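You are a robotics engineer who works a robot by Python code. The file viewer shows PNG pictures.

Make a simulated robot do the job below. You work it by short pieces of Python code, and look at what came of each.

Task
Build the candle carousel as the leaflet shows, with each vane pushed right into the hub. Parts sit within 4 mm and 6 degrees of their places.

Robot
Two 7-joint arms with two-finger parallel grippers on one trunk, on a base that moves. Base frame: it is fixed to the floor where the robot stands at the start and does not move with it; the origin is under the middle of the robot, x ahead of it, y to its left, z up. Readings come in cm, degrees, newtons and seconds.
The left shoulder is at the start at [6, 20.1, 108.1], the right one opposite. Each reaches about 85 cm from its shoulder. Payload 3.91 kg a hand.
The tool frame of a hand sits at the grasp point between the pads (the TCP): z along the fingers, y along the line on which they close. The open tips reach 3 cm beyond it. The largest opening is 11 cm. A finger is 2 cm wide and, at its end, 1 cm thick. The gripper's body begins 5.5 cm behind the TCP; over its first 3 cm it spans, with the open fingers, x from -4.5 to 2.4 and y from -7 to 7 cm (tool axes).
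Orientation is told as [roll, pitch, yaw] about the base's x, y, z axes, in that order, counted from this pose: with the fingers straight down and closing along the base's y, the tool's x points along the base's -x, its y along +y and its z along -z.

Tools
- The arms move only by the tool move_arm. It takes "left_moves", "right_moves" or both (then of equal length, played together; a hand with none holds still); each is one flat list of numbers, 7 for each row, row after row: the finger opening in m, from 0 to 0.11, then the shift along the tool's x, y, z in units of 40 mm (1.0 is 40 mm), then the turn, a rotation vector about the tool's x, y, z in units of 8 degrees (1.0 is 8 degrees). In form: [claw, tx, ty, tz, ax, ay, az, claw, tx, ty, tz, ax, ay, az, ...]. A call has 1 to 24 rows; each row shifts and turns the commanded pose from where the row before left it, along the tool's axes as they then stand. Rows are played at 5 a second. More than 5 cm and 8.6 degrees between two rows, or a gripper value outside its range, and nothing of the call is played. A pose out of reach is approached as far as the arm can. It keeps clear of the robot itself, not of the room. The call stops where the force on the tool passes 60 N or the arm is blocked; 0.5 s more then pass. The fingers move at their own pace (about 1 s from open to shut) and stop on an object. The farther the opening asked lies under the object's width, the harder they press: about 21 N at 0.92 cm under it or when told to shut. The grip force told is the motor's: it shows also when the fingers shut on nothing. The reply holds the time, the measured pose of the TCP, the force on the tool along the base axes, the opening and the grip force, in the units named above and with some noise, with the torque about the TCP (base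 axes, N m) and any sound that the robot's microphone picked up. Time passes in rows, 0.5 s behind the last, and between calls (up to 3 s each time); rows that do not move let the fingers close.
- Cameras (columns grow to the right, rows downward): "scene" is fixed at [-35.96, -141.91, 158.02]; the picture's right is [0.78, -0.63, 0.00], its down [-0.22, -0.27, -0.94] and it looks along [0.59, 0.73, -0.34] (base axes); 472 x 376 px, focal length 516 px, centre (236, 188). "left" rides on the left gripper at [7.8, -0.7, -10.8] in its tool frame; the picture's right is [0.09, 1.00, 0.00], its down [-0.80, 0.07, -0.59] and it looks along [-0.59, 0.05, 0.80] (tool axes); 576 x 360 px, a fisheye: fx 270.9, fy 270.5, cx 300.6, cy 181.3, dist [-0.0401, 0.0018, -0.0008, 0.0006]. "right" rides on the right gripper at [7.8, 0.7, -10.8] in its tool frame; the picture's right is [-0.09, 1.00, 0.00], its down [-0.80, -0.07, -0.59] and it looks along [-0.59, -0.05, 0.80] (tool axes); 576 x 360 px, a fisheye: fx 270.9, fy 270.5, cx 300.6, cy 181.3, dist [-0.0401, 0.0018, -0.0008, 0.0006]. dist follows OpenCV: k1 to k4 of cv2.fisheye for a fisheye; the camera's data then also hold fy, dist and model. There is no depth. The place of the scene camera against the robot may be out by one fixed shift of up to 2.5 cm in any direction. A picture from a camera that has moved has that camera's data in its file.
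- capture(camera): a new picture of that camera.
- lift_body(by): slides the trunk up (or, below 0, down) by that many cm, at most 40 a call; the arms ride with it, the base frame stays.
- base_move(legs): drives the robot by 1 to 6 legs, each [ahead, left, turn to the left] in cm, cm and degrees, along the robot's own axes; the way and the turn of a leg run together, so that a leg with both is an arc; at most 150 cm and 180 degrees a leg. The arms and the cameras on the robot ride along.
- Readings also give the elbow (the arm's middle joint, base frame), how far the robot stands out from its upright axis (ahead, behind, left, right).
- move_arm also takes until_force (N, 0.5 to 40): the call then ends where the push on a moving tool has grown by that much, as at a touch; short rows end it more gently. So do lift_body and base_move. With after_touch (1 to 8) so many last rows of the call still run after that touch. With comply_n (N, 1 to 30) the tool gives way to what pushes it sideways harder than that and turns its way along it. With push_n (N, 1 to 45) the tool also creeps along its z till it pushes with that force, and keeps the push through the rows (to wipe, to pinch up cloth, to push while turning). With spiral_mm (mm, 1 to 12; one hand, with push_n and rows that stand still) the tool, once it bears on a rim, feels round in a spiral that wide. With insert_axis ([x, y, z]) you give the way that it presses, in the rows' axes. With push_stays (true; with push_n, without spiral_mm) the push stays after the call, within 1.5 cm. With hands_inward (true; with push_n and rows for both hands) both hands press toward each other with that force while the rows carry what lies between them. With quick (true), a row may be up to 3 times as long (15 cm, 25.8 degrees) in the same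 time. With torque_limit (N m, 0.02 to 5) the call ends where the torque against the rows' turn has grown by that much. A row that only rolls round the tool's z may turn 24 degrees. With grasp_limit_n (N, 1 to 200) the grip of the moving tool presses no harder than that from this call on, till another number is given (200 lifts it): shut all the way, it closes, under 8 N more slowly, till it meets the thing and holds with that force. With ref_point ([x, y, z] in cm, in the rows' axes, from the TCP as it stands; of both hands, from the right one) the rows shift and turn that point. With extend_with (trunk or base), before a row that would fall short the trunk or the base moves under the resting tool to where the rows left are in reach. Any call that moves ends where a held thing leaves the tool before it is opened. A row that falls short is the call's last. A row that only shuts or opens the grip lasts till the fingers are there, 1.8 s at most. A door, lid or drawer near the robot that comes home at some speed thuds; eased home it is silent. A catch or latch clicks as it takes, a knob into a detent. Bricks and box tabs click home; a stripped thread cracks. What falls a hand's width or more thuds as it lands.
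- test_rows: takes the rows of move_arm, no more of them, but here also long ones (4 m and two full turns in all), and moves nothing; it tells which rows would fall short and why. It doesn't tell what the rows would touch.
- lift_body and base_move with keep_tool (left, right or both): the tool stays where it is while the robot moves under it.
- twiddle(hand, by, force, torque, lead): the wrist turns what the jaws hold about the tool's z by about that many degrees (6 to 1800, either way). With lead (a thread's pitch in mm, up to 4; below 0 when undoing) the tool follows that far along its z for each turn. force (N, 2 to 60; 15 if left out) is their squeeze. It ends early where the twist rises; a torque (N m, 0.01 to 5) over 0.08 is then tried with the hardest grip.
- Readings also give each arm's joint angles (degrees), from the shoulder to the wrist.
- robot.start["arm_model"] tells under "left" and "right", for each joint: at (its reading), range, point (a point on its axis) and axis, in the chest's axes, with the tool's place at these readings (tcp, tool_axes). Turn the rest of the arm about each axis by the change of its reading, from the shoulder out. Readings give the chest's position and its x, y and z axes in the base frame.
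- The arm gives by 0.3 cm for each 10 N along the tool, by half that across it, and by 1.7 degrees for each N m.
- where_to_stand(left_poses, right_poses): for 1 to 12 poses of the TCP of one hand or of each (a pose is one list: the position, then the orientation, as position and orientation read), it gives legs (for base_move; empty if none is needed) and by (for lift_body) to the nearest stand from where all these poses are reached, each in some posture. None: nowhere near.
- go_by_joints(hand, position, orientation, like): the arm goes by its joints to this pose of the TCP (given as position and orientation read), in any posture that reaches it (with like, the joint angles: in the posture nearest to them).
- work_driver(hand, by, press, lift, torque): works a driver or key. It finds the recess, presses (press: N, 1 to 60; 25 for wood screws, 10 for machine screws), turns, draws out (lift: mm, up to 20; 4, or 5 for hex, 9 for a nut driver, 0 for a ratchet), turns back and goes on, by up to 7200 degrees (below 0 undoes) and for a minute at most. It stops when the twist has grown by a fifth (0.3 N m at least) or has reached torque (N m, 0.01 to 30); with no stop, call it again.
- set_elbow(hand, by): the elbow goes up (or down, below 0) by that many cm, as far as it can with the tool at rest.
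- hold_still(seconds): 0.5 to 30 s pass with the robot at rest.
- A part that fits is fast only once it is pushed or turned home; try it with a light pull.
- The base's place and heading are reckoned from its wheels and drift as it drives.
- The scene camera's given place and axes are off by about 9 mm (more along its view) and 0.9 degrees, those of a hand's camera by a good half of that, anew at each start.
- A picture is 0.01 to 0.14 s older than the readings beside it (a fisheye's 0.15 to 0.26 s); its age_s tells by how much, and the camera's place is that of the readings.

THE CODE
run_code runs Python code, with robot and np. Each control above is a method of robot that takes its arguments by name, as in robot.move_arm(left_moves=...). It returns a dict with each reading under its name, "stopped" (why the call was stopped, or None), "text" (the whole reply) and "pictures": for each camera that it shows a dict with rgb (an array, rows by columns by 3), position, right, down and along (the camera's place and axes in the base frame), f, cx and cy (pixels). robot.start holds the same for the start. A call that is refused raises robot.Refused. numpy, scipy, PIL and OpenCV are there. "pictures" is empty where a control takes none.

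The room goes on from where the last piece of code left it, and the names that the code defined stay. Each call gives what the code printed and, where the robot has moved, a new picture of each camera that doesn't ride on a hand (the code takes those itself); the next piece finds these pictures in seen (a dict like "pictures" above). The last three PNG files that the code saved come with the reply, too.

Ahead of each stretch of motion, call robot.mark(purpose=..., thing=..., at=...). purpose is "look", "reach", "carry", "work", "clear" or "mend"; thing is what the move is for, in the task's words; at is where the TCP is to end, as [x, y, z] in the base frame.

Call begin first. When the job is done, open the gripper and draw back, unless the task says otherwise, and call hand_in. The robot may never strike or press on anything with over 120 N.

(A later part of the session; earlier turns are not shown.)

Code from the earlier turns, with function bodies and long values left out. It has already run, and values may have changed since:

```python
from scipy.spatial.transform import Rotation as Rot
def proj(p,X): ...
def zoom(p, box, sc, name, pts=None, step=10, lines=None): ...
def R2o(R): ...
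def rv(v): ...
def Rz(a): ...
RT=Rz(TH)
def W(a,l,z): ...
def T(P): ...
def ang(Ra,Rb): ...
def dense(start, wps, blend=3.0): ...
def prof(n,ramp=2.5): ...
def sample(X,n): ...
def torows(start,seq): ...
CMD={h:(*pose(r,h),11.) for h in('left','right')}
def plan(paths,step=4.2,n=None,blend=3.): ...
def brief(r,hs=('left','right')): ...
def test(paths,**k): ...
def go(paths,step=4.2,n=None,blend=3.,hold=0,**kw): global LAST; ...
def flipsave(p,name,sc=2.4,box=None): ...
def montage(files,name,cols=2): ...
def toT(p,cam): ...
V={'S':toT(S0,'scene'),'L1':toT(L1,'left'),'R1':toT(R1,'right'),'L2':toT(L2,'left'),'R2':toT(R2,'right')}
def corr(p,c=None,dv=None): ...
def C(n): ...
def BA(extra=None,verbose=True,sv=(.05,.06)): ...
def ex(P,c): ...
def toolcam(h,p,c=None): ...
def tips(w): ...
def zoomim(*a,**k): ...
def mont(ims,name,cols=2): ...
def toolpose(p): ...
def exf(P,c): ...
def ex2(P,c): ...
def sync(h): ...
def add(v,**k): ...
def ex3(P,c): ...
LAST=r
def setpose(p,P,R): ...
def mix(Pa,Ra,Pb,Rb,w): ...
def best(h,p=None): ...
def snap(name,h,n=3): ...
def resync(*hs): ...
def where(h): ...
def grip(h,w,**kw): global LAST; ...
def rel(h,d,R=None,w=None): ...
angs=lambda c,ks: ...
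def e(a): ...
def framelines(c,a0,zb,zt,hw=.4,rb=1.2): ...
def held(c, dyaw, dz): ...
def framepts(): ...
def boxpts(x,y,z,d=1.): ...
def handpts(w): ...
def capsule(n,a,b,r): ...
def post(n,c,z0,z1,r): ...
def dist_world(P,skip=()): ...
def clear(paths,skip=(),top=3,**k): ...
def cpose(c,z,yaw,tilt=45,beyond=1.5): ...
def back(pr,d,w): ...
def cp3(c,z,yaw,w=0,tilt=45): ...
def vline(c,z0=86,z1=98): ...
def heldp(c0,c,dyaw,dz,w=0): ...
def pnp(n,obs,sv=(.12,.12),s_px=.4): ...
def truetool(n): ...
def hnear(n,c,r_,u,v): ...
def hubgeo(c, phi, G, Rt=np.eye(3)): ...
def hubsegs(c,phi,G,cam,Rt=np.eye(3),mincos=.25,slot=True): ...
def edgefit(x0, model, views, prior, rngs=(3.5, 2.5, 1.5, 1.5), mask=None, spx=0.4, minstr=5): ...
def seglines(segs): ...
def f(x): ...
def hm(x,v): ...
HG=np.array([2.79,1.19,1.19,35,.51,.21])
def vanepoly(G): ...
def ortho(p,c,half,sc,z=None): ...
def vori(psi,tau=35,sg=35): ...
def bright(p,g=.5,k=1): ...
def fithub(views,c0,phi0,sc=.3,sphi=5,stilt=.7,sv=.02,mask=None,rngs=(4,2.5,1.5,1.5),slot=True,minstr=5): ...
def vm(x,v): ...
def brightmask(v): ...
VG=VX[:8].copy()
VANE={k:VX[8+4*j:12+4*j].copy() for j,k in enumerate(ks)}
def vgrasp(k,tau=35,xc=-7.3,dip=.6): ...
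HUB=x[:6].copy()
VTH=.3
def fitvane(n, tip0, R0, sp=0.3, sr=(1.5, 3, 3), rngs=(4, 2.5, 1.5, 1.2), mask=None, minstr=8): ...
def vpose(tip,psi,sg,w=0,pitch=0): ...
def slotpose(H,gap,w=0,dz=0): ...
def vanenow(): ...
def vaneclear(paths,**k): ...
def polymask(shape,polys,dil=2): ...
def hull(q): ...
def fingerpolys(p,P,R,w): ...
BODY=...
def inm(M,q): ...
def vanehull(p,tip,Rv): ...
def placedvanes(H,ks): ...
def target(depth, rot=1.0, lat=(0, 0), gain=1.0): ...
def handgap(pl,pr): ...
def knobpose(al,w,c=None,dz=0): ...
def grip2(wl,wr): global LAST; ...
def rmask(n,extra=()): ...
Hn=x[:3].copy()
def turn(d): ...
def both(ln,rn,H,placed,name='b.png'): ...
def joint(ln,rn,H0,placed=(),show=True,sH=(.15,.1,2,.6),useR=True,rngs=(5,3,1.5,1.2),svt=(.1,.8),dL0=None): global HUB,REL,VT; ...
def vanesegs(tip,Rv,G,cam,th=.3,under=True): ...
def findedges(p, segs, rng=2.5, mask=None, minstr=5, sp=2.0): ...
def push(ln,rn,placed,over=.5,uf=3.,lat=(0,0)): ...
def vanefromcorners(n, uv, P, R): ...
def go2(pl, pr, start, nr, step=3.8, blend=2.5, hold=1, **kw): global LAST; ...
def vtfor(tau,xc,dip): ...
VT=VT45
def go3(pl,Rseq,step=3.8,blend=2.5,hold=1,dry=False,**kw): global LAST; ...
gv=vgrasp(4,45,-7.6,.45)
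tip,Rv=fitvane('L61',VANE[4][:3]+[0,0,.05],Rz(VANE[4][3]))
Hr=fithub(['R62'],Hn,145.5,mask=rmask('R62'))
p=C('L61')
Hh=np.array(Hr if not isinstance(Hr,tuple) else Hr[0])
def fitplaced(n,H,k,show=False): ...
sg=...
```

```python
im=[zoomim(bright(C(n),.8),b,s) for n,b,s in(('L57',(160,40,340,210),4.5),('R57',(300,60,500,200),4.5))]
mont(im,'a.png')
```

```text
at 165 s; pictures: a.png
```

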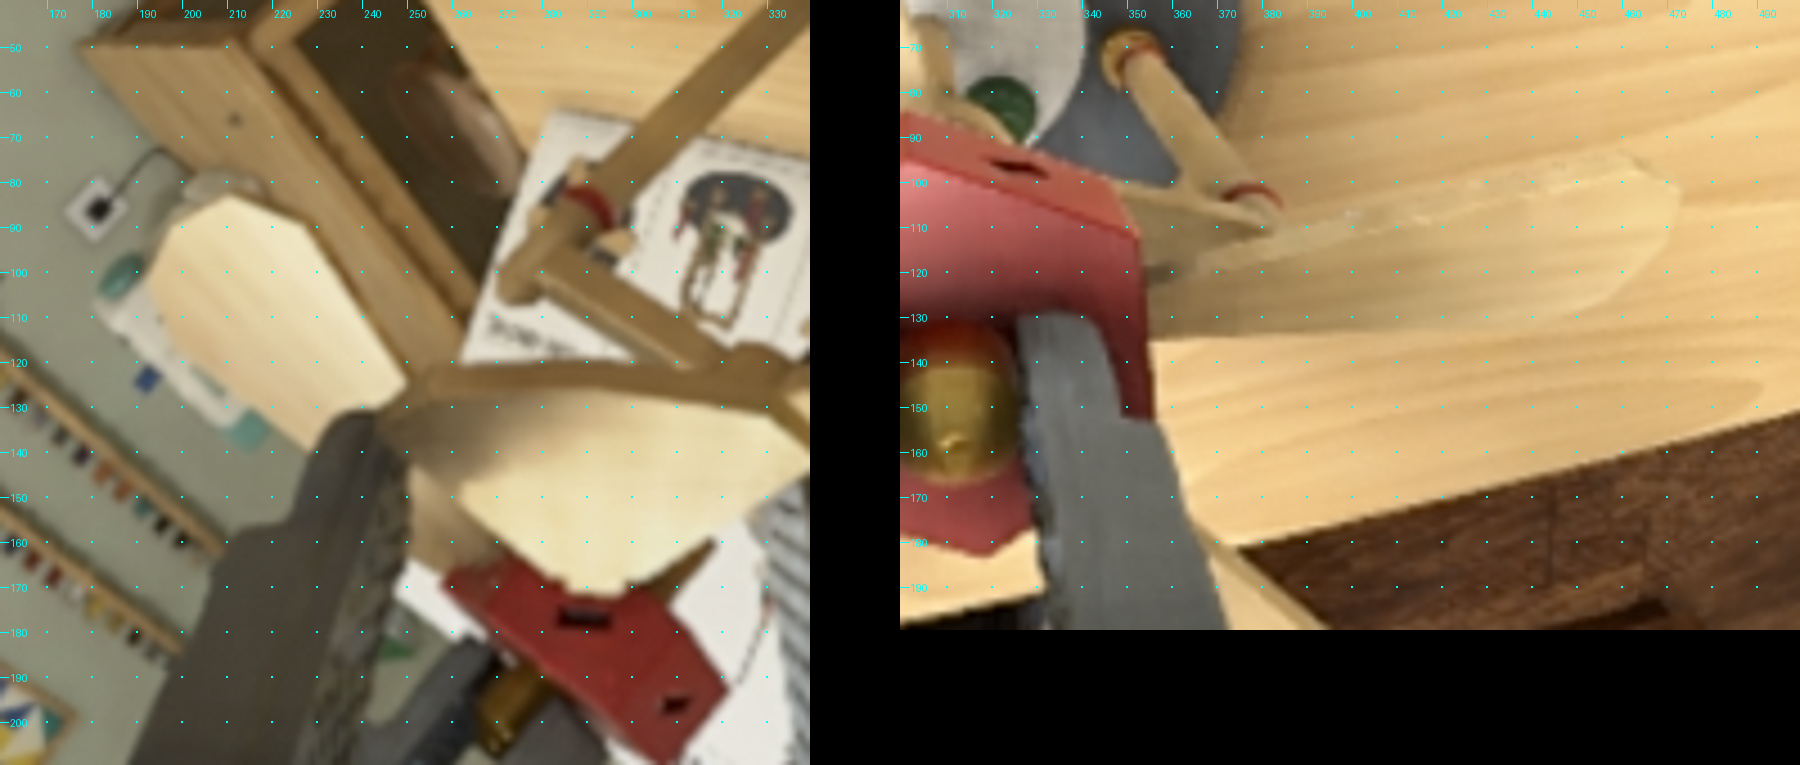

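```python
def fitrel(spec,x00=None,show='a.png',rngs=(4,2.5,1.5,1.2)):
    # spec: {view:(H0,k,grip width,extra polys)}; vane pose relative to its slot, shared by all views
    vs=list(spec); x0=np.r_[np.zeros(6) if x00 is None else x00,np.concatenate([spec[v][0][:6] for v in vs])]
    def vp(x,v):
        i=vs.index(v); H=x[6+6*i:12+6*i]; tp,Rp=placedvanes(H,[spec[v][1]])[0]; piv=np.array([-.7,0,0]); dR=rv(x[3:6])
        return H,tp+Rp@(x[:3]+piv-dR@piv),Rp@dR
    def m(x,v):
        p=C(v); H,tp,Rp=vp(x,v)
        return p,[(('h',)+k,a,b) for k,a,b in hubsegs(H[:3],H[3],HG,p['position'],rv([H[4],H[5],0]))]+[(('v',)+k,a,b) for k,a,b in vanesegs(tp,Rp,VG,p['position'],VTH)]
    masks={}
    for v in vs:
        p=C(v); H,k,w,ex,allk=spec[v]; sh=p['rgb'].shape; own=[BODY[V[v]['cam']]]+fingerpolys(p,*toolpose(V[v]),w)+ex
        pv=[]
        for (tp_,Rp_) in placedvanes(H,allk):
            if np.dot(p['position']-H[:3],-Rp_[:,0])>1: pv+=vanehull(p,tp_,Rp_)[1:]
        Mh=polymask(sh,own+pv,1.5); Mv=polymask(sh,own+[hull(proj(p,np.vstack(hubgeo(H[:3],H[3],HG,rv([H[4],H[5],0]))[:2])))],1.5)
        masks[v]=lambda q,X,key,Mh=Mh,Mv=Mv,H=H,k=k,allk=allk:(inm(Mh,q) or (key[1]=='slot' and key[2] in [j%6 for j in allk])) if key[0]=='h' else (inm(Mv,q) or (X-H[:3])@e(H[3]+60*k)<HG[0]+.1)
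    sig=np.r_[.4,.03,.03,3,4,4,np.tile([.1,.1,.1,1.,.6,.6],len(vs))]; xp=x0.copy(); xp[:6]=0
    x,sd,nn,cst=edgefit(x0,m,vs,lambda y:(y-xp)/sig,rngs=rngs,mask=masks,minstr=4)
    print('in by %.2f'%x[0],'lat',x[1:3],'rpy',x[3:6],'total %.1f'%np.linalg.norm(x[3:6]),'+-',sd[[0,3,4,5]],nn,round(cst,1))
    for i,v in enumerate(vs): print('  ',v,x[6+6*i:12+6*i])
    if show:
        ims=[]
        for v in vs:
            p,sg=m(x,v); H,tp,Rp=vp(x,v); q=proj(p,tp+np.array([-4.5,0,0])@Rp.T); ims.append(zoomim(bright(p,.8),(q[0]-90,q[1]-80,q[0]+90,q[1]+80),3.5,lines=seglines(sg)))
        mont(ims[:3],show)
    return x
def heldpoly(n,VT_): P,R=toolpose(V[n]); return vanehull(C(n),P+R@VT_[0],R@VT_[1])
H57=np.array([73.36,-9.1,112.1,145.6,.5,-1.1]); 
x=fitrel({'L57':(H57,1,4.57,heldpoly('L57',VT)+fingerpolys(C('L57'),*toolpose(V['R57']),1.74),[1,2]),'R63':(Hh[:6],1,3.16,[],[0,1,2])},x00=np.r_[0,0,0,0,-3,-1.5])
x=fitrel({'R57':(np.array([73.3,-9.06,111.96,145.84,.3,-1.23]),2,1.74,[],[1,2]),'R63':(Hh[:6],2,3.16,[],[0,1,2])},x00=np.r_[0,0,0,0,-2,-1],show='b.png')
```

```text
in by -0.03 lat [-0.02 -0.02] rpy [ 1.01 -3.2  -2.1 ] total 4.0 +- [0.02 0.4  0.32 0.19] {'L57': 146, 'R63': 261} 47.1
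   L57 [ 73.39  -9.13 112.12 144.45   0.27   0.62]
   R63 [ 73.17  -9.09 111.84 145.85   1.57  -1.1 ]
in by -0.05 lat [-0.04  0.  ] rpy [ 1.32 -2.53 -3.34] total 4.4 +- [0.03 0.26 0.25 0.24] {'R57': 291, 'R63': 204} 74.0
   R57 [ 73.33  -9.07 111.89 145.38   0.68  -1.33]
   R63 [ 73.17  -9.09 111.85 145.96   1.28  -0.92]
at 165 s; pictures: a.png, b.png
```

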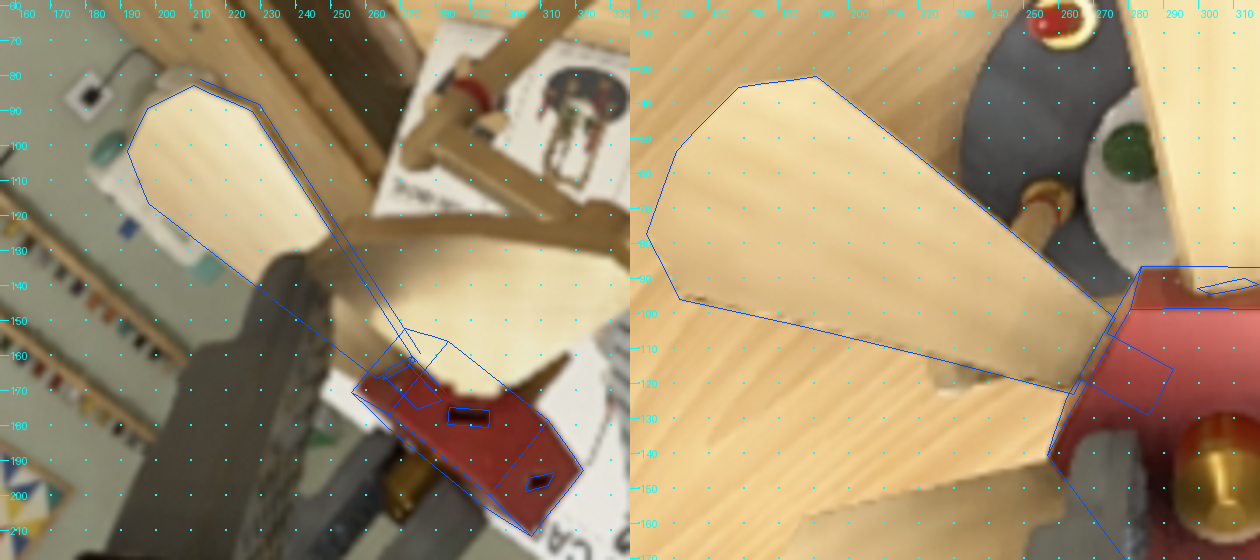

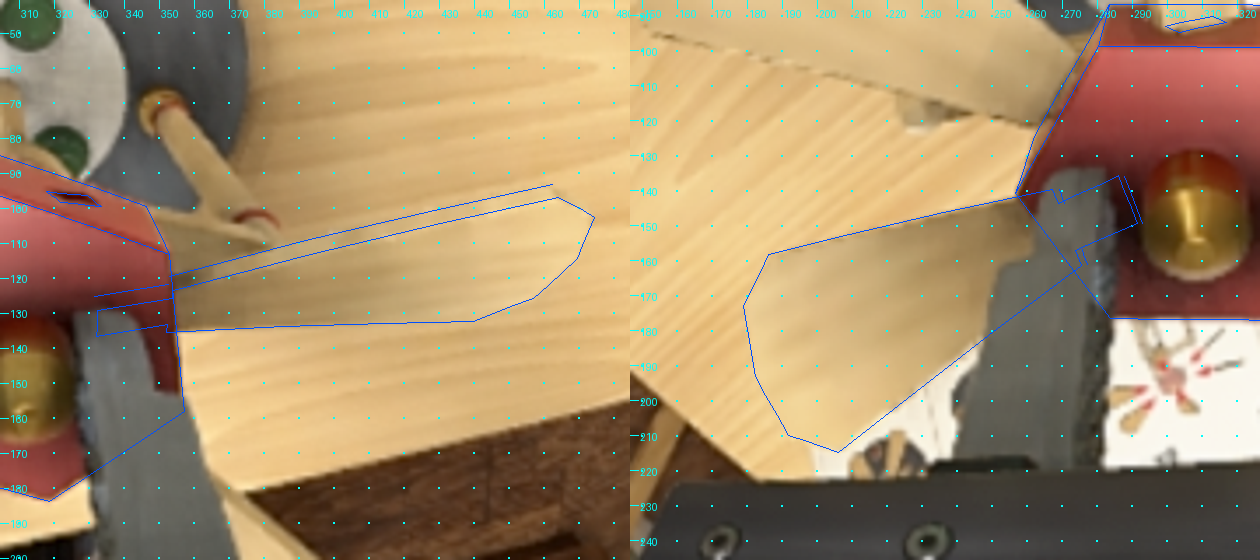

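```python
H60=np.array([73.29,-9.08,112.15,145.3,0,-.3])
x=fitrel({'L60':(H60,0,6.24,fingerpolys(C('L60'),*toolpose(V['R59']),1.74),[0,1,2]),'R63':(Hh[:6],0,3.16,[],[0,1,2])},x00=np.r_[0,0,0,0,-1.5,0])
H54=np.array([73.33,-9.09,112.1,145.1,0,-.3])
x=fitrel({'L54':(H54,0,6.22,fingerpolys(C('L54'),*toolpose(V['R54']),1.74),[0,1]),'R63':(Hh[:6],1,3.16,[],[0,1,2])},x00=np.r_[0,0,0,0,-3,-1],show='b.png')
```

```text
in by -0.01 lat [ 0.01 -0.03] rpy [ 0.28 -2.82 -0.35] total 2.9 +- [0.04 0.27 0.33 0.28] {'L60': 194, 'R63': 226} 55.5
   L60 [ 73.42  -9.14 112.02 145.02   0.57   0.56]
   R63 [ 73.15  -9.08 111.88 144.93   0.73  -0.15]
in by -0.02 lat [-0.03 -0.02] rpy [ 0.84 -3.05 -1.81] total 3.6 +- [0.02 0.26 0.3  0.19] {'L54': 187, 'R63': 262} 66.5
   L54 [ 73.38  -9.21 112.   145.83   1.09   0.78]
   R63 [ 73.18  -9.1  111.83 145.61   1.57  -1.23]
at 165 s; pictures: a.png, b.png
```

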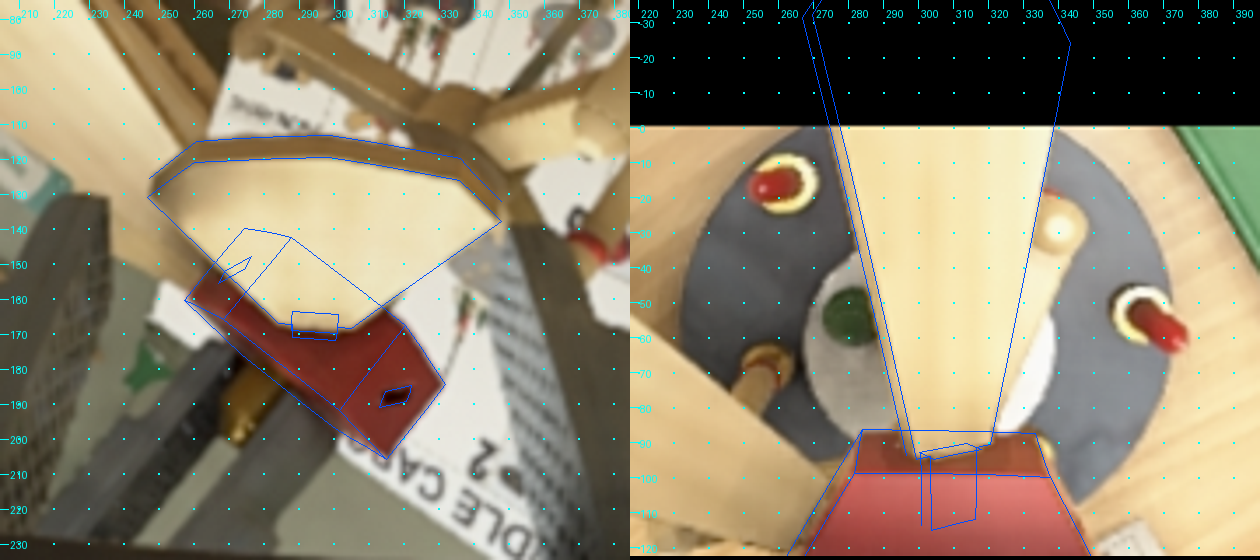

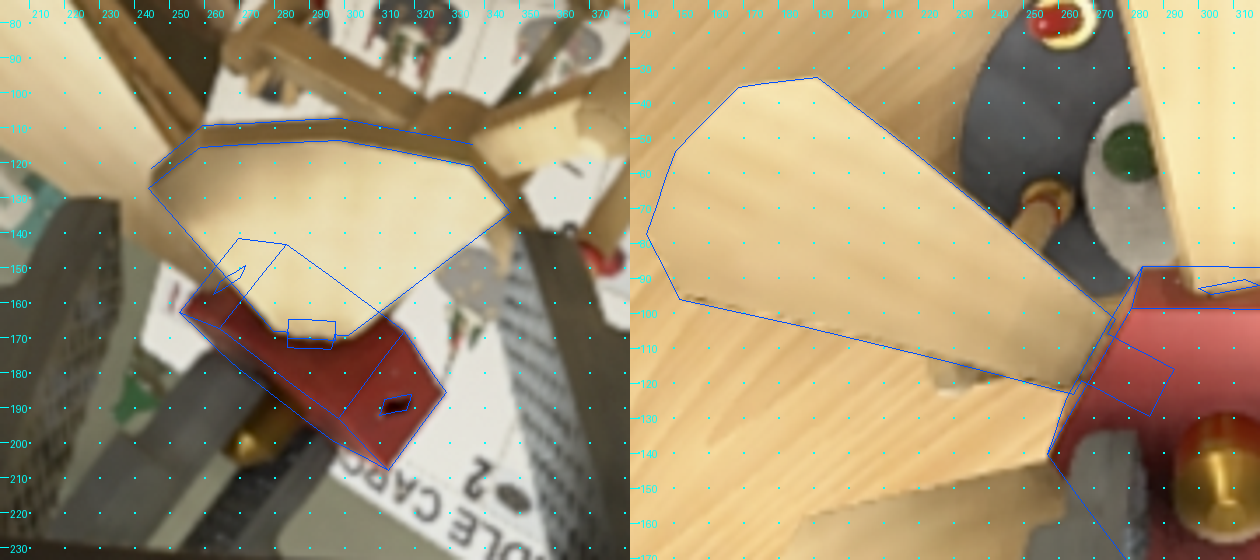

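```python
robot.mark(purpose='reach',thing='vane 4 and hub knob',at=[float(x) for x in gv[0]])
grip2(0,0)
Pk,Rk=where('left'); where('right'); snap('L64','left'); snap('R64','right')
tip,Rv=fitvane('L64',tip,Rv)
VT=(Rk.T@(tip-Pk),Rk.T@Rv); print(VT[0],Rot.from_matrix(VT[1]).as_rotvec(degrees=True))
p=C('L64'); zoom(p,(200,60,400,230),5,'a.png',lines=seglines(vanesegs(tip,Rv,VG,p['position'],VTH)))
Hr=fithub(['R64'],Hn,145+0.,mask=rmask('R64'))[0]
H=np.r_[73.28,-9.06,111.93,145.5,0,0]; t0=tip
pc=[vpose(t0+[0,0,4],.6,0),vpose([70,19,104],-12,15),vpose([67,2,112.8],-30,31),slotpose(H,4),slotpose(H,1.4)]
clear({'left':pc},step=3.8,blend=2.5); vaneclear({'left':pc},step=3.8,blend=2.5); go2(pc,[turn(60)],0,11,step=3.6,dry=True)
print(R2o(RT.T@turn(60)[1]),T(turn(60)[0]))
```

```text
t 166.2 stopped: None
left T [63.6  38.92 89.01] err [ 0.16 -0.09 -0.16] dR [-0.21  0.1  -0.35] F [-0.78  0.62  0.  ] M [ 0.01 -0.03 -0.02] w 4.52 20.9 q [  61.   40.   42.  128. -157.   31.  109.]
right T [ 73.27  -9.09 116.49] err [ 0.04 -0.02  0.1 ] dR [-0.1  -0.35  0.53] F [-0.46  0.19 -0.2 ] M [-0.   -0.02  0.  ] w 1.68 21.0 q [  0.  39.  31.  57. -37.  96.  54.]
["left joints allow a turn about the tool's z of: [290.0, -150.0]", "right joints allow a turn about the tool's z of: [130.0, -230.0]"]
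left at [63.54 38.9  89.05] rpy [ -0.29 -44.94   0.58] vs cmd [ 0.1  -0.11 -0.12] [-0.21  0.06 -0.26]
right at [ 73.26  -9.02 116.44] rpy [  0.35  -0.59 -29.49] vs cmd [0.03 0.05 0.05] [-0.05 -0.37  0.44]
vane [72.46 39.13 86.97] rpy [-0.01 -0.14  1.46] +- [0.07 0.01 0.02 0.23 0.1  0.14] {'L64': 137} 19.9
[-4.85  0.18  7.77] [  -1.19 -135.2     0.77]
hub [ 73.27  -8.96 111.9  144.82  -0.4    0.66] +- [0.02 0.02 0.03 0.21 0.33 0.23] {'R64': 150} 29.1
left [((0.4, 0), ('finger', 'floor')), ((5.4, 0), ('body', 'floor')), ((5.7, 15), ('finger', 'legsL'))]
hand-hand 4.8 rows 16
vane [((1.2, 0), 'floor'), ((1.4, 15), 'hub'), ((4.0, 15), 'rod'), ((4.3, 15), 'legsL')]
18 [0.   0.   0.84] 6.523615659039101
every row is in reach
[ 0.21 -0.25 30.07] [ 73.25  -9.05 116.39]
at 166 s; pictures: scene, a.png
```

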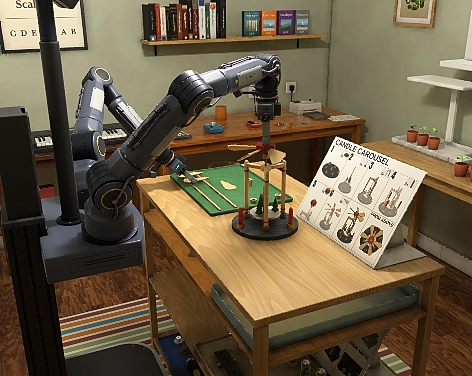

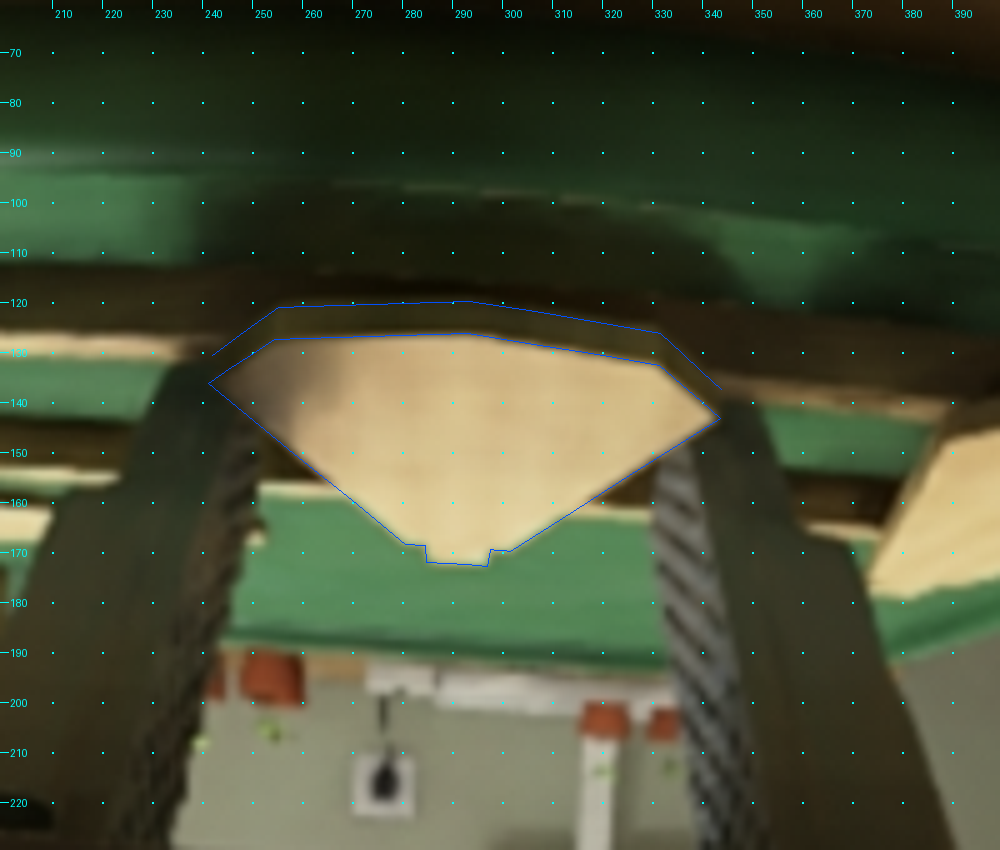

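```python
H=np.r_[73.28,-9.04,111.95,145.0,0,0]
pc=[vpose(t0+[0,0,4],1.2,0),vpose([70,19,104],-12,15),vpose([67,2,112.9],-30,31),slotpose(H,4,dz=.15),slotpose(H,1.3,dz=.15)]
robot.mark(purpose='carry',thing='vane 4',at=[float(x) for x in pc[-1][0]])
r=go2(pc,[turn(60)],0,11,step=3.6)
snap('L65','left'); snap('R65','right'); where('left'); where('right')
joint('L65','R65',H,[1,2,3],svt=(.1,.8))
```

```text
t 170.5 stopped: None
left T [ 63.19  -0.76 113.78] err [-0.12 -0.16 -0.03] dR [ 0.07 -0.21 -0.15] F [ 0.63 -0.04  0.2 ] M [ 0.02 -0.    0.03] w 4.49 20.6 q [ 15.  35.  59. 106. -37.  22.  34.]
right T [ 73.25  -9.2  116.47] err [-0.   -0.15  0.08] dR [ 0.17 -0.31  0.13] F [ 0.44 -0.09  0.5 ] M [ 0.02 -0.04 -0.02] w 1.68 21.0 q [  5.  41.  40.  57. -43.  99.  -3.]
["left joints allow a turn about the tool's z of: [230.0, -210.0]", "right joints allow a turn about the tool's z of: [190.0, -170.0]"]
left at [ 63.11  -0.68 113.81] rpy [-45.16 -35.9   -6.06] vs cmd [-0.2  -0.08 -0.01] [ 0.02 -0.2  -0.15]
right at [ 73.22  -9.14 116.45] rpy [ 0.18 -0.62 30.19] vs cmd [-0.02 -0.08  0.06] [ 0.16 -0.34  0.12]
hub [ 73.22  -9.1  111.92 144.66   0.09   0.82] | tip in slot frame (in, left, up) [-1.63 -0.11 -0.11] roll/pitch/yaw [ 1.53 -0.83 -0.73] | dVT [-0.02  0.02 -0.01  0.97 -0.1  -0.33] dL [-0.15  0.13 -0.17  0.05  0.03 -0.11] {'L65': 225, 'R65': 394} 74.1
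at 170 s; pictures: scene, a.png
```

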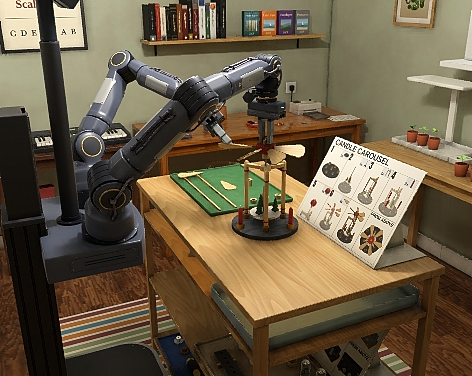

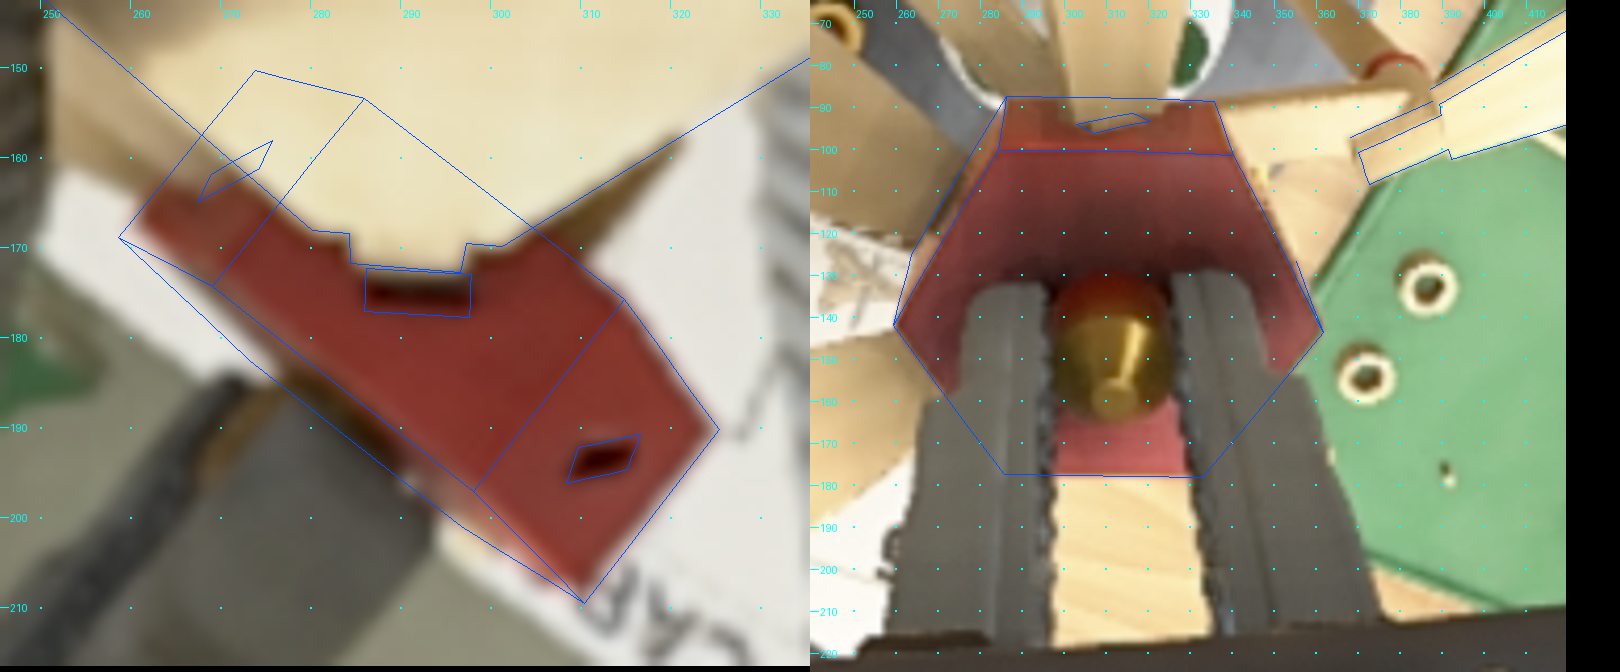

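```python
tg=target(-.4)
robot.mark(purpose='carry',thing='vane 4',at=[float(x) for x in tg[0]])
r=go({'left':[tg]},n=3,hold=1)
snap('L66','left'); snap('R66','right'); where('left')
joint('L66','R66',np.r_[HUB[:4],0,0],[1,2,3],dL0=REL['dL'])
```

```text
t 171.3 stopped: None
left T [ 64.17  -1.11 114.04] err [-0.27  0.07  0.08] dR [-0.2   0.01 -0.33] F [0.19 0.05 0.1 ] M [ 0.03 -0.02 -0.03] w 4.49 21.5 q [ 14.  38.  59. 103. -36.  24.  33.]
["left joints allow a turn about the tool's z of: [230.0, -210.0]"]
left at [ 64.18  -1.13 114.04] rpy [-46.42 -34.03  -5.44] vs cmd [-0.27  0.05  0.07] [-0.22 -0.02 -0.38]
hub [ 73.25  -9.11 111.88 145.03   0.84   1.04] | tip in slot frame (in, left, up) [-0.5  -0.08  0.14] roll/pitch/yaw [-0.71 -0.39 -0.66] | dVT [ 0.04 -0.02 -0.02  0.09 -0.04  0.18] dL [-0.16  0.1  -0.11 -0.06 -0.1   0.02] {'L66': 224, 'R66': 397} 91.0
at 171 s; pictures: scene, a.png
```

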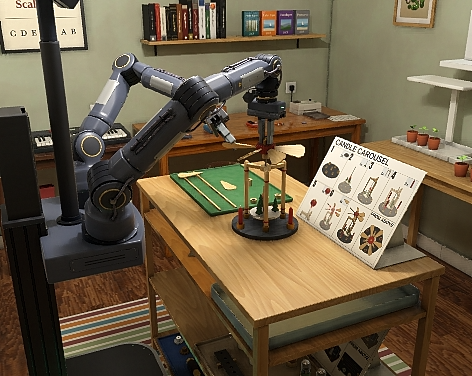

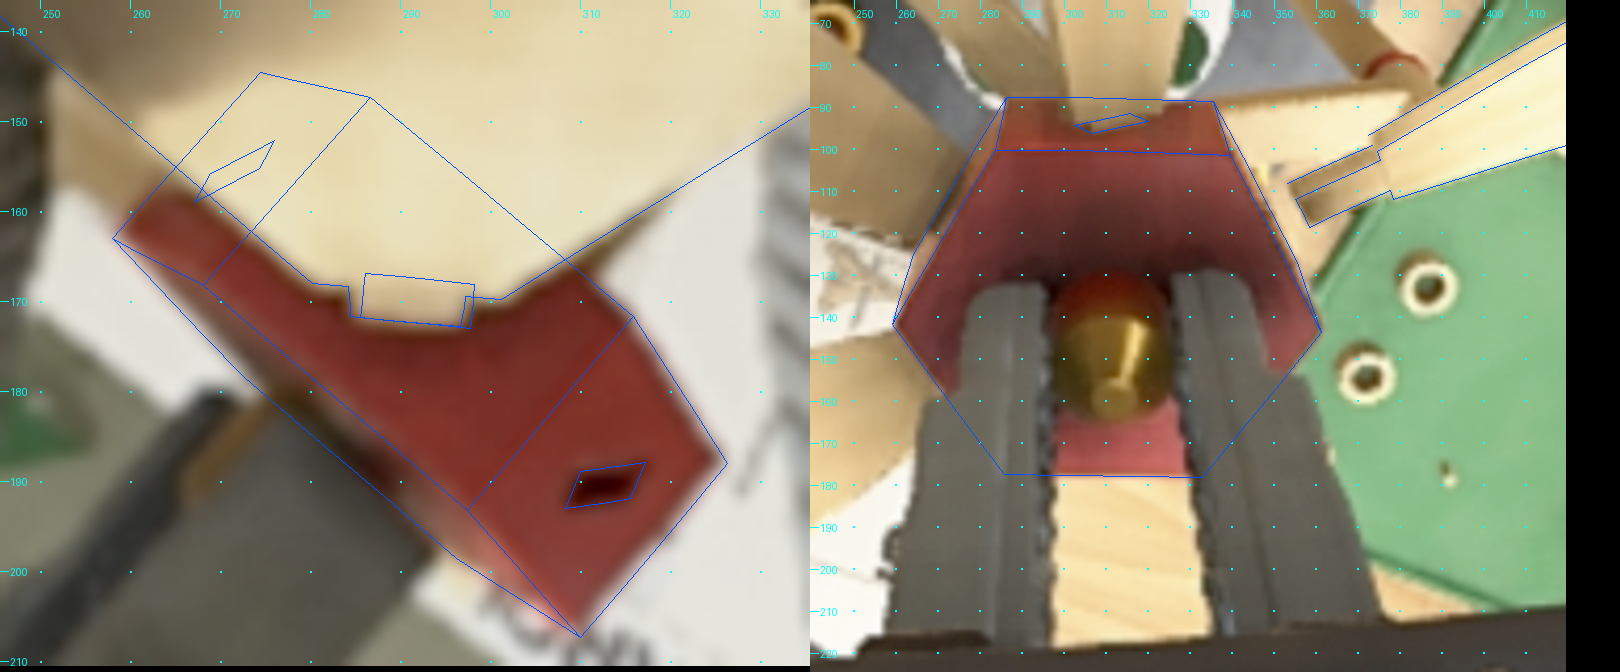

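```python
robot.mark(purpose='work',thing='vane 4 into the hub',at=[float(x) for x in target(1.4,rot=0)[0]])
HUB[4:]=0
push('L67','R67',[1,2,3],over=.35,uf=2.5)
```

```text
t 173.6 stopped: stopped in row 9 (left hand): the force on the tool changed by as much as was asked; the commanded pose now lies on the row's line, as far along as the tool got
left T [ 65.89  -2.31 113.79] err [-0.39  0.18  0.04] dR [-0.29 -0.09 -0.38] F [-1.25  1.64 -0.1 ] M [-0.02 -0.01 -0.03] w 4.43 19.3 q [ 12.  40.  57.  99. -37.  25.  33.]
["left joints allow a turn about the tool's z of: [230.0, -210.0]", "stopped in row 9 (left hand): the force on the tool changed by as much as was asked; the commanded pose now lies on the row's line, as far along as the tool got"]
depth by travel 1.515661970136913 right F [ 1.22 -0.3   1.5 ]
hub [ 73.29  -9.15 111.84 144.74   0.94   0.67] | tip in slot frame (in, left, up) [ 1.37 -0.03  0.01] roll/pitch/yaw [-0.75 -0.91 -1.36] | dVT [-0.07 -0.02 -0.06  0.33 -0.6  -1.04] dL [-0.09  0.23 -0.18 -0.04  0.02 -0.02] {'L67': 210, 'R67': 219} 57.3
at 174 s; pictures: scene, a.png, b.png
```

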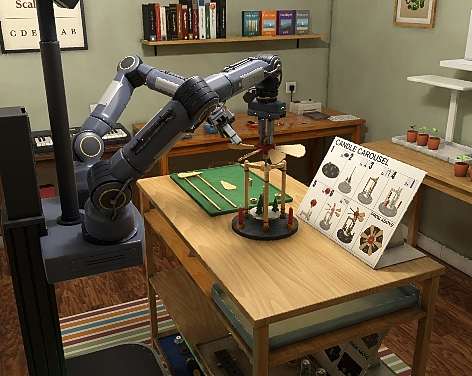

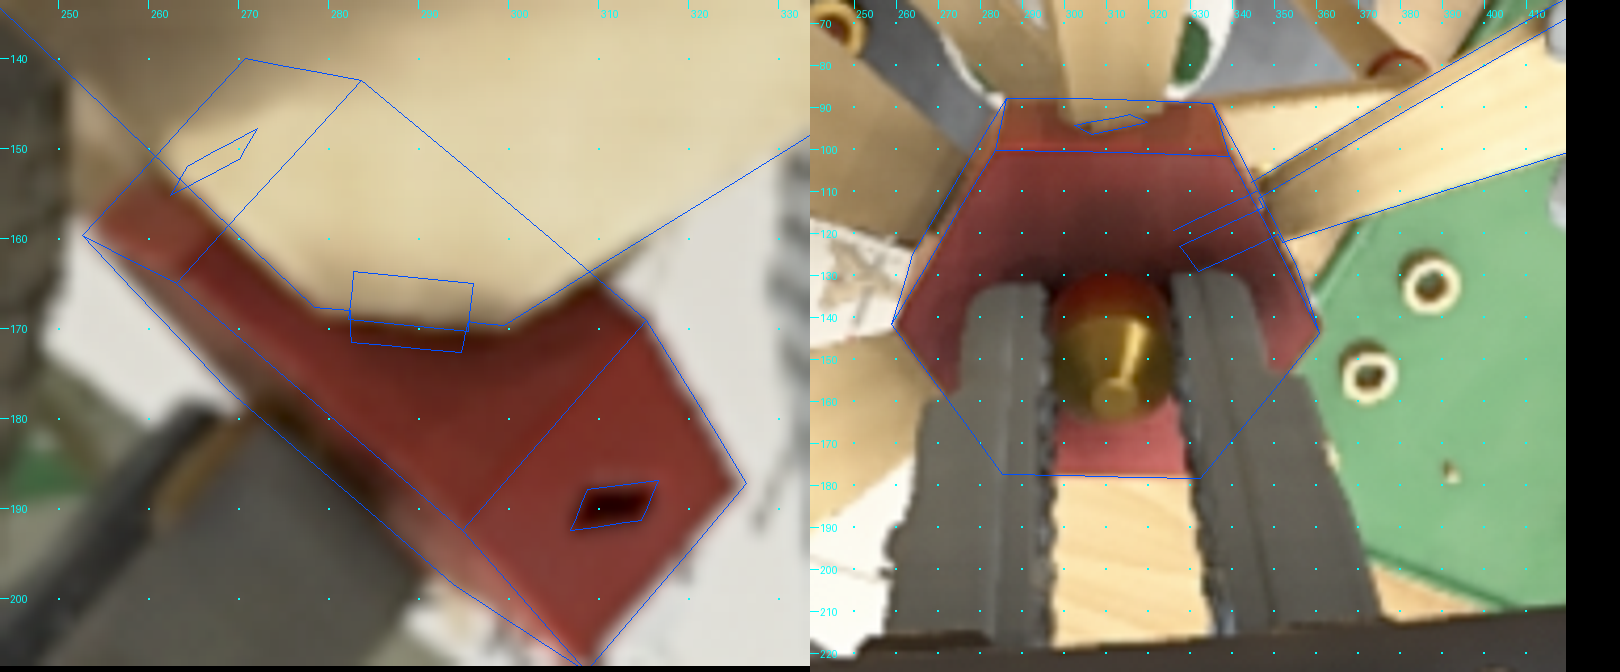

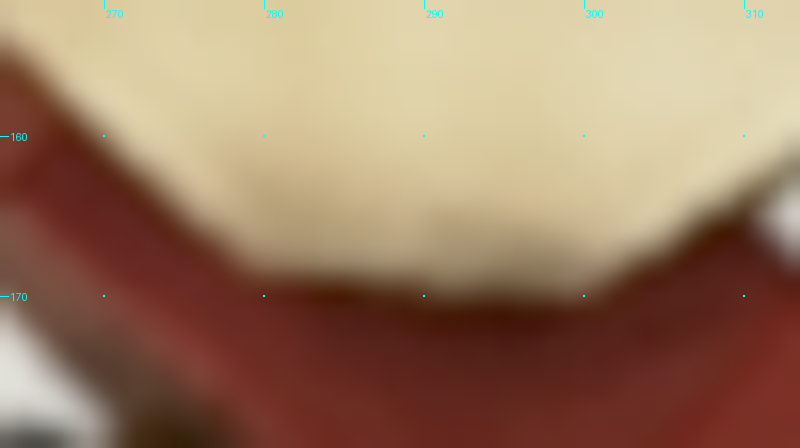

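```python
robot.mark(purpose='clear',thing='vane 4',at=[float(x) for x in CMD['left'][0]])
r=go({'left':[rel('left',[0,0,0],w=6.2)]},n=1,hold=1)
snap('L68','left'); snap('R68','right')
gv=vgrasp(5,45,-7.6,.45)
pth=[back(CMD['left'],4.5,6.2),(W(57,14,110),vori(-8,40,20),6),(gv[0]+W(-1.5,-1,7),gv[1],5.8),(*gv,5.8)]
clear({'left':pth},step=3.8,blend=2.5); go2(pth,[turn(60)],5,12,dry=True)
zoom(C('R68'),(230,0,530,200),4,'a.png')
```

```text
t 174.5 stopped: None
left T [ 65.97  -2.39 113.74] err [ 0.08 -0.08 -0.05] dR [-0.07  0.11  0.04] F [-0.34 -0.29  0.1 ] M [-0.04 -0.02 -0.01] w 6.25 0.1 q [ 11.  40.  57.  99. -37.  25.  33.]
["left joints allow a turn about the tool's z of: [230.0, -210.0]"]
left [((-0.8, 18), ('finger', 'floor')), ((3.7, 0), ('finger', 'legsL')), ((4.2, 18), ('body', 'floor'))]
hand-hand 4.1 rows 19
20 [0.   0.   0.76] 4.06641319965055
every row is in reach
at 175 s; pictures: scene, a.png
```

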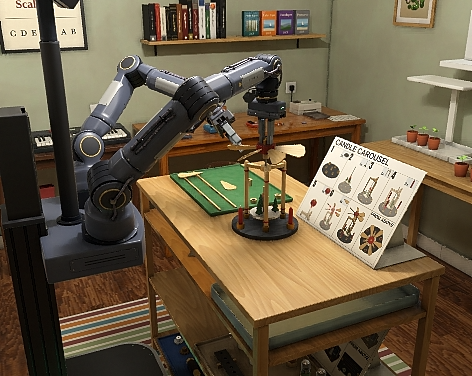

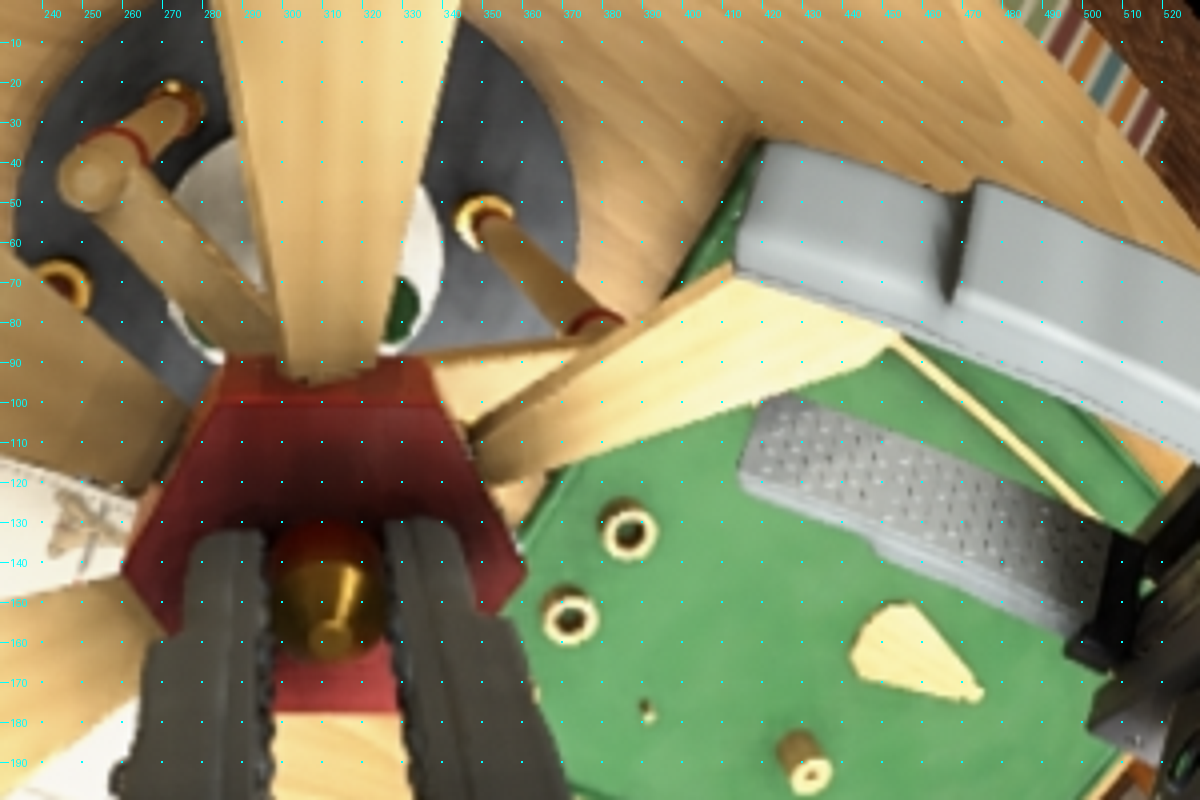

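```python
robot.mark(purpose='reach',thing='vane 5',at=[float(x) for x in gv[0]])
r=go2(pth,[turn(60)],5,12)
snap('L69','left'); snap('R69','right'); Pk,Rk=where('left'); where('right')
tip,Rv=fitvane('L69',VANE[5][:3]+[0,0,.05],Rz(VANE[5][3]))
print('in tool',Rk.T@(tip-Pk), 'corner rel vane',Rv.T@(Pk+Rk@np.array([.93,0,2.98])-tip))
p=C('L69'); zoom(p,(200,60,400,230),4,'a.png',lines=seglines(vanesegs(tip,Rv,VG,p['position'],VTH))); zoom(C('R69'),(130,0,480,230),3,'b.png')
Hr=fithub(['R69'],Hn,145+0.,mask=rmask('R69'))[0]
```

```text
t 179.3 stopped: None
left T [63.27 46.4  89.3 ] err [-0.13  0.2   0.13] dR [ 0.28 -0.2   0.13] F [0.67 0.59 0.2 ] M [ 0.02 -0.04  0.01] w 5.85 0.0 q [ 13.  33. -29. 121. -50. -32.  17.]
right T [ 73.16  -9.23 116.44] err [-0.09 -0.2   0.05] dR [ 0.15 -0.61  0.02] F [0.5  0.85 0.9 ] M [ 0.03  0.01 -0.02] w 1.68 20.9 q [  8.  43.  49.  57. -48. 101. -61.]
["left joints allow a turn about the tool's z of: [260.0, -340.0]", "right joints allow a turn about the tool's z of: [250.0, -110.0]"]
left at [63.2  46.33 89.38] rpy [  0.31 -45.19   0.65] vs cmd [-0.19  0.14  0.21] [ 0.22 -0.19  0.11]
right at [ 73.19  -9.13 116.43] rpy [-0.43 -0.39 90.11] vs cmd [-0.06 -0.11  0.04] [ 0.15 -0.64  0.03]
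vane [72.42 46.31 87.  ] rpy [ 0.09 -0.18  0.39] +- [0.04 0.01 0.01 0.15 0.08 0.1 ] {'L69': 170} 25.0
in tool [-4.81 -0.17  8.22] corner rel vane [-7.76  0.11 -0.36]
hub [ 73.18  -9.15 111.89 145.35  -0.19   0.36] +- [0.02 0.02 0.03 0.21 0.23 0.31] {'R69': 145} 27.6
at 179 s; pictures: scene, a.png, b.png
```

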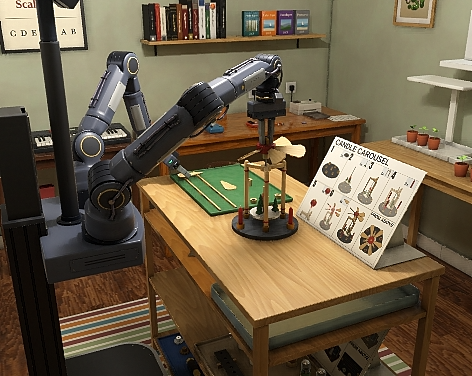

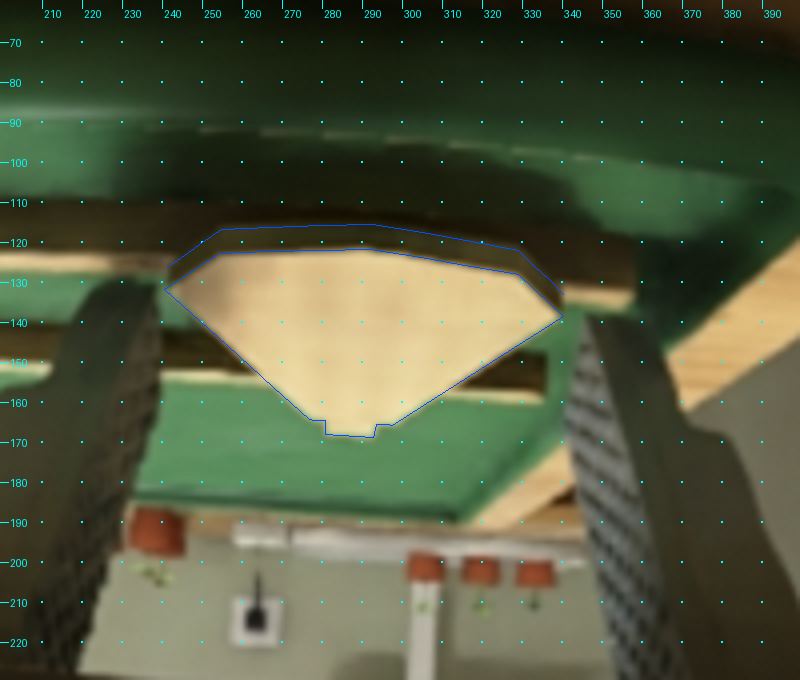

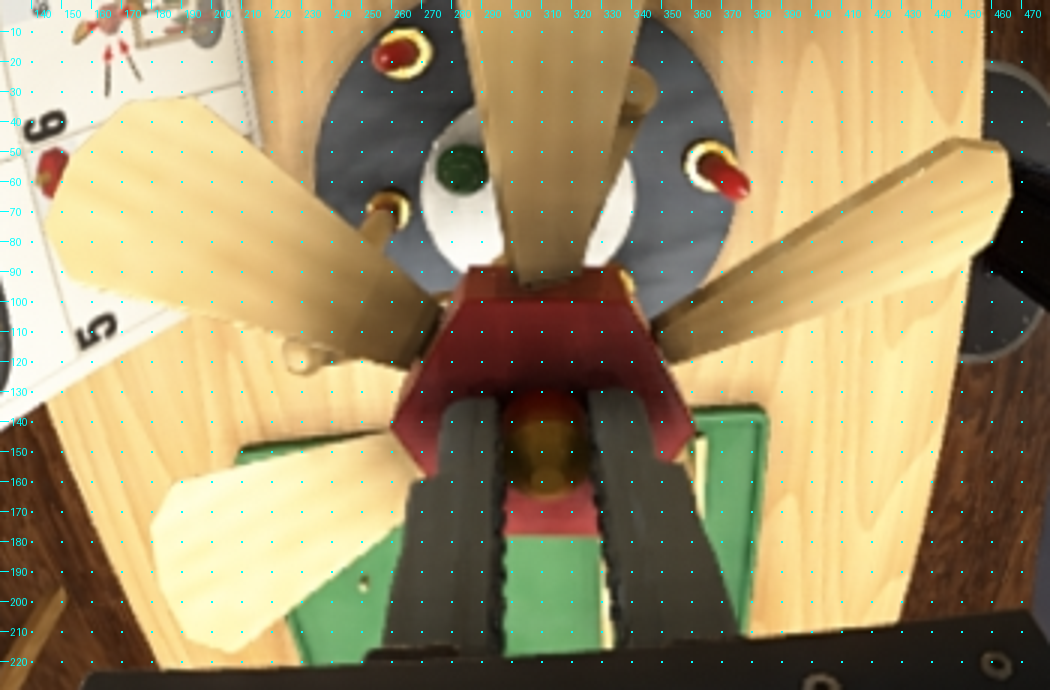

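```python
tg=rel('left',[.18,-.1,-.2])
robot.mark(purpose='reach',thing='vane 5',at=[float(x) for x in tg[0]])
rows=torows(CMD['left'],[tg,tg,(tg[0],tg[1],0)]); rows[:,1:][np.abs(rows[:,1:])<1e-6]=0
r=robot.move_arm(left_moves=[float(x) for x in rows.ravel()]); LAST=r; CMD['left']=(tg[0],tg[1],0.); brief(r,['left'])
Pk,Rk=where('left'); snap('L70','left')
tip,Rv=fitvane('L70',tip,Rv)
VT=(Rk.T@(tip-Pk),Rk.T@Rv); print(VT[0],Rot.from_matrix(VT[1]).as_rotvec(degrees=True),'corner rel vane',Rv.T@(Pk+Rk@np.array([.93,0,2.98])-tip))
p=C('L70'); zoom(p,(200,60,400,230),5,'a.png',lines=seglines(vanesegs(tip,Rv,VG,p['position'],VTH)))
H=np.r_[73.24,-9.12,111.92,145.2,0,0]; t0=tip
pc=[vpose(t0+[0,0,4],.6,0),vpose([70,20,104],-12,15),vpose([67,2,112.9],-30,31),slotpose(H,4,dz=.15),slotpose(H,1.3,dz=.15)]
clear({'left':pc},step=3.6,blend=2.5); vaneclear({'left':pc},step=3.6,blend=2.5); test({'left':pc},step=3.6,blend=2.5)
```

```text
t 180.9 stopped: None
left T [63.51 46.06 88.94] err [-0.06 -0.04 -0.03] dR [0.21 0.   0.26] F [0.41 0.   0.6 ] M [ 0.   -0.01 -0.01] w 4.52 20.9 q [ 12.  34. -29. 121. -49. -32.  17.]
["left joints allow a turn about the tool's z of: [260.0, -340.0]"]
left at [63.43 46.09 89.11] rpy [  0.25 -45.     0.78] vs cmd [-0.14 -0.    0.14] [ 0.18 -0.    0.21]
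vane [72.21 46.28 86.99] rpy [-0.44  0.14  1.15] +- [0.07 0.01 0.02 0.22 0.1  0.13] {'L70': 140} 17.6
[-4.71  0.04  7.71] [  -0.52 -134.86   -0.63] corner rel vane [-7.33 -0.01 -0.66]
left [((0.1, 0), ('finger', 'floor')), ((5.1, 0), ('body', 'floor')), ((5.7, 18), ('finger', 'legsL'))]
hand-hand 5.3 rows 19
vane [((0.9, 0), 'floor'), ((1.4, 18), 'hub'), ((3.9, 18), 'rod'), ((4.4, 18), 'legsL')]
19 every row is in reach
at 181 s; pictures: scene, a.png
```

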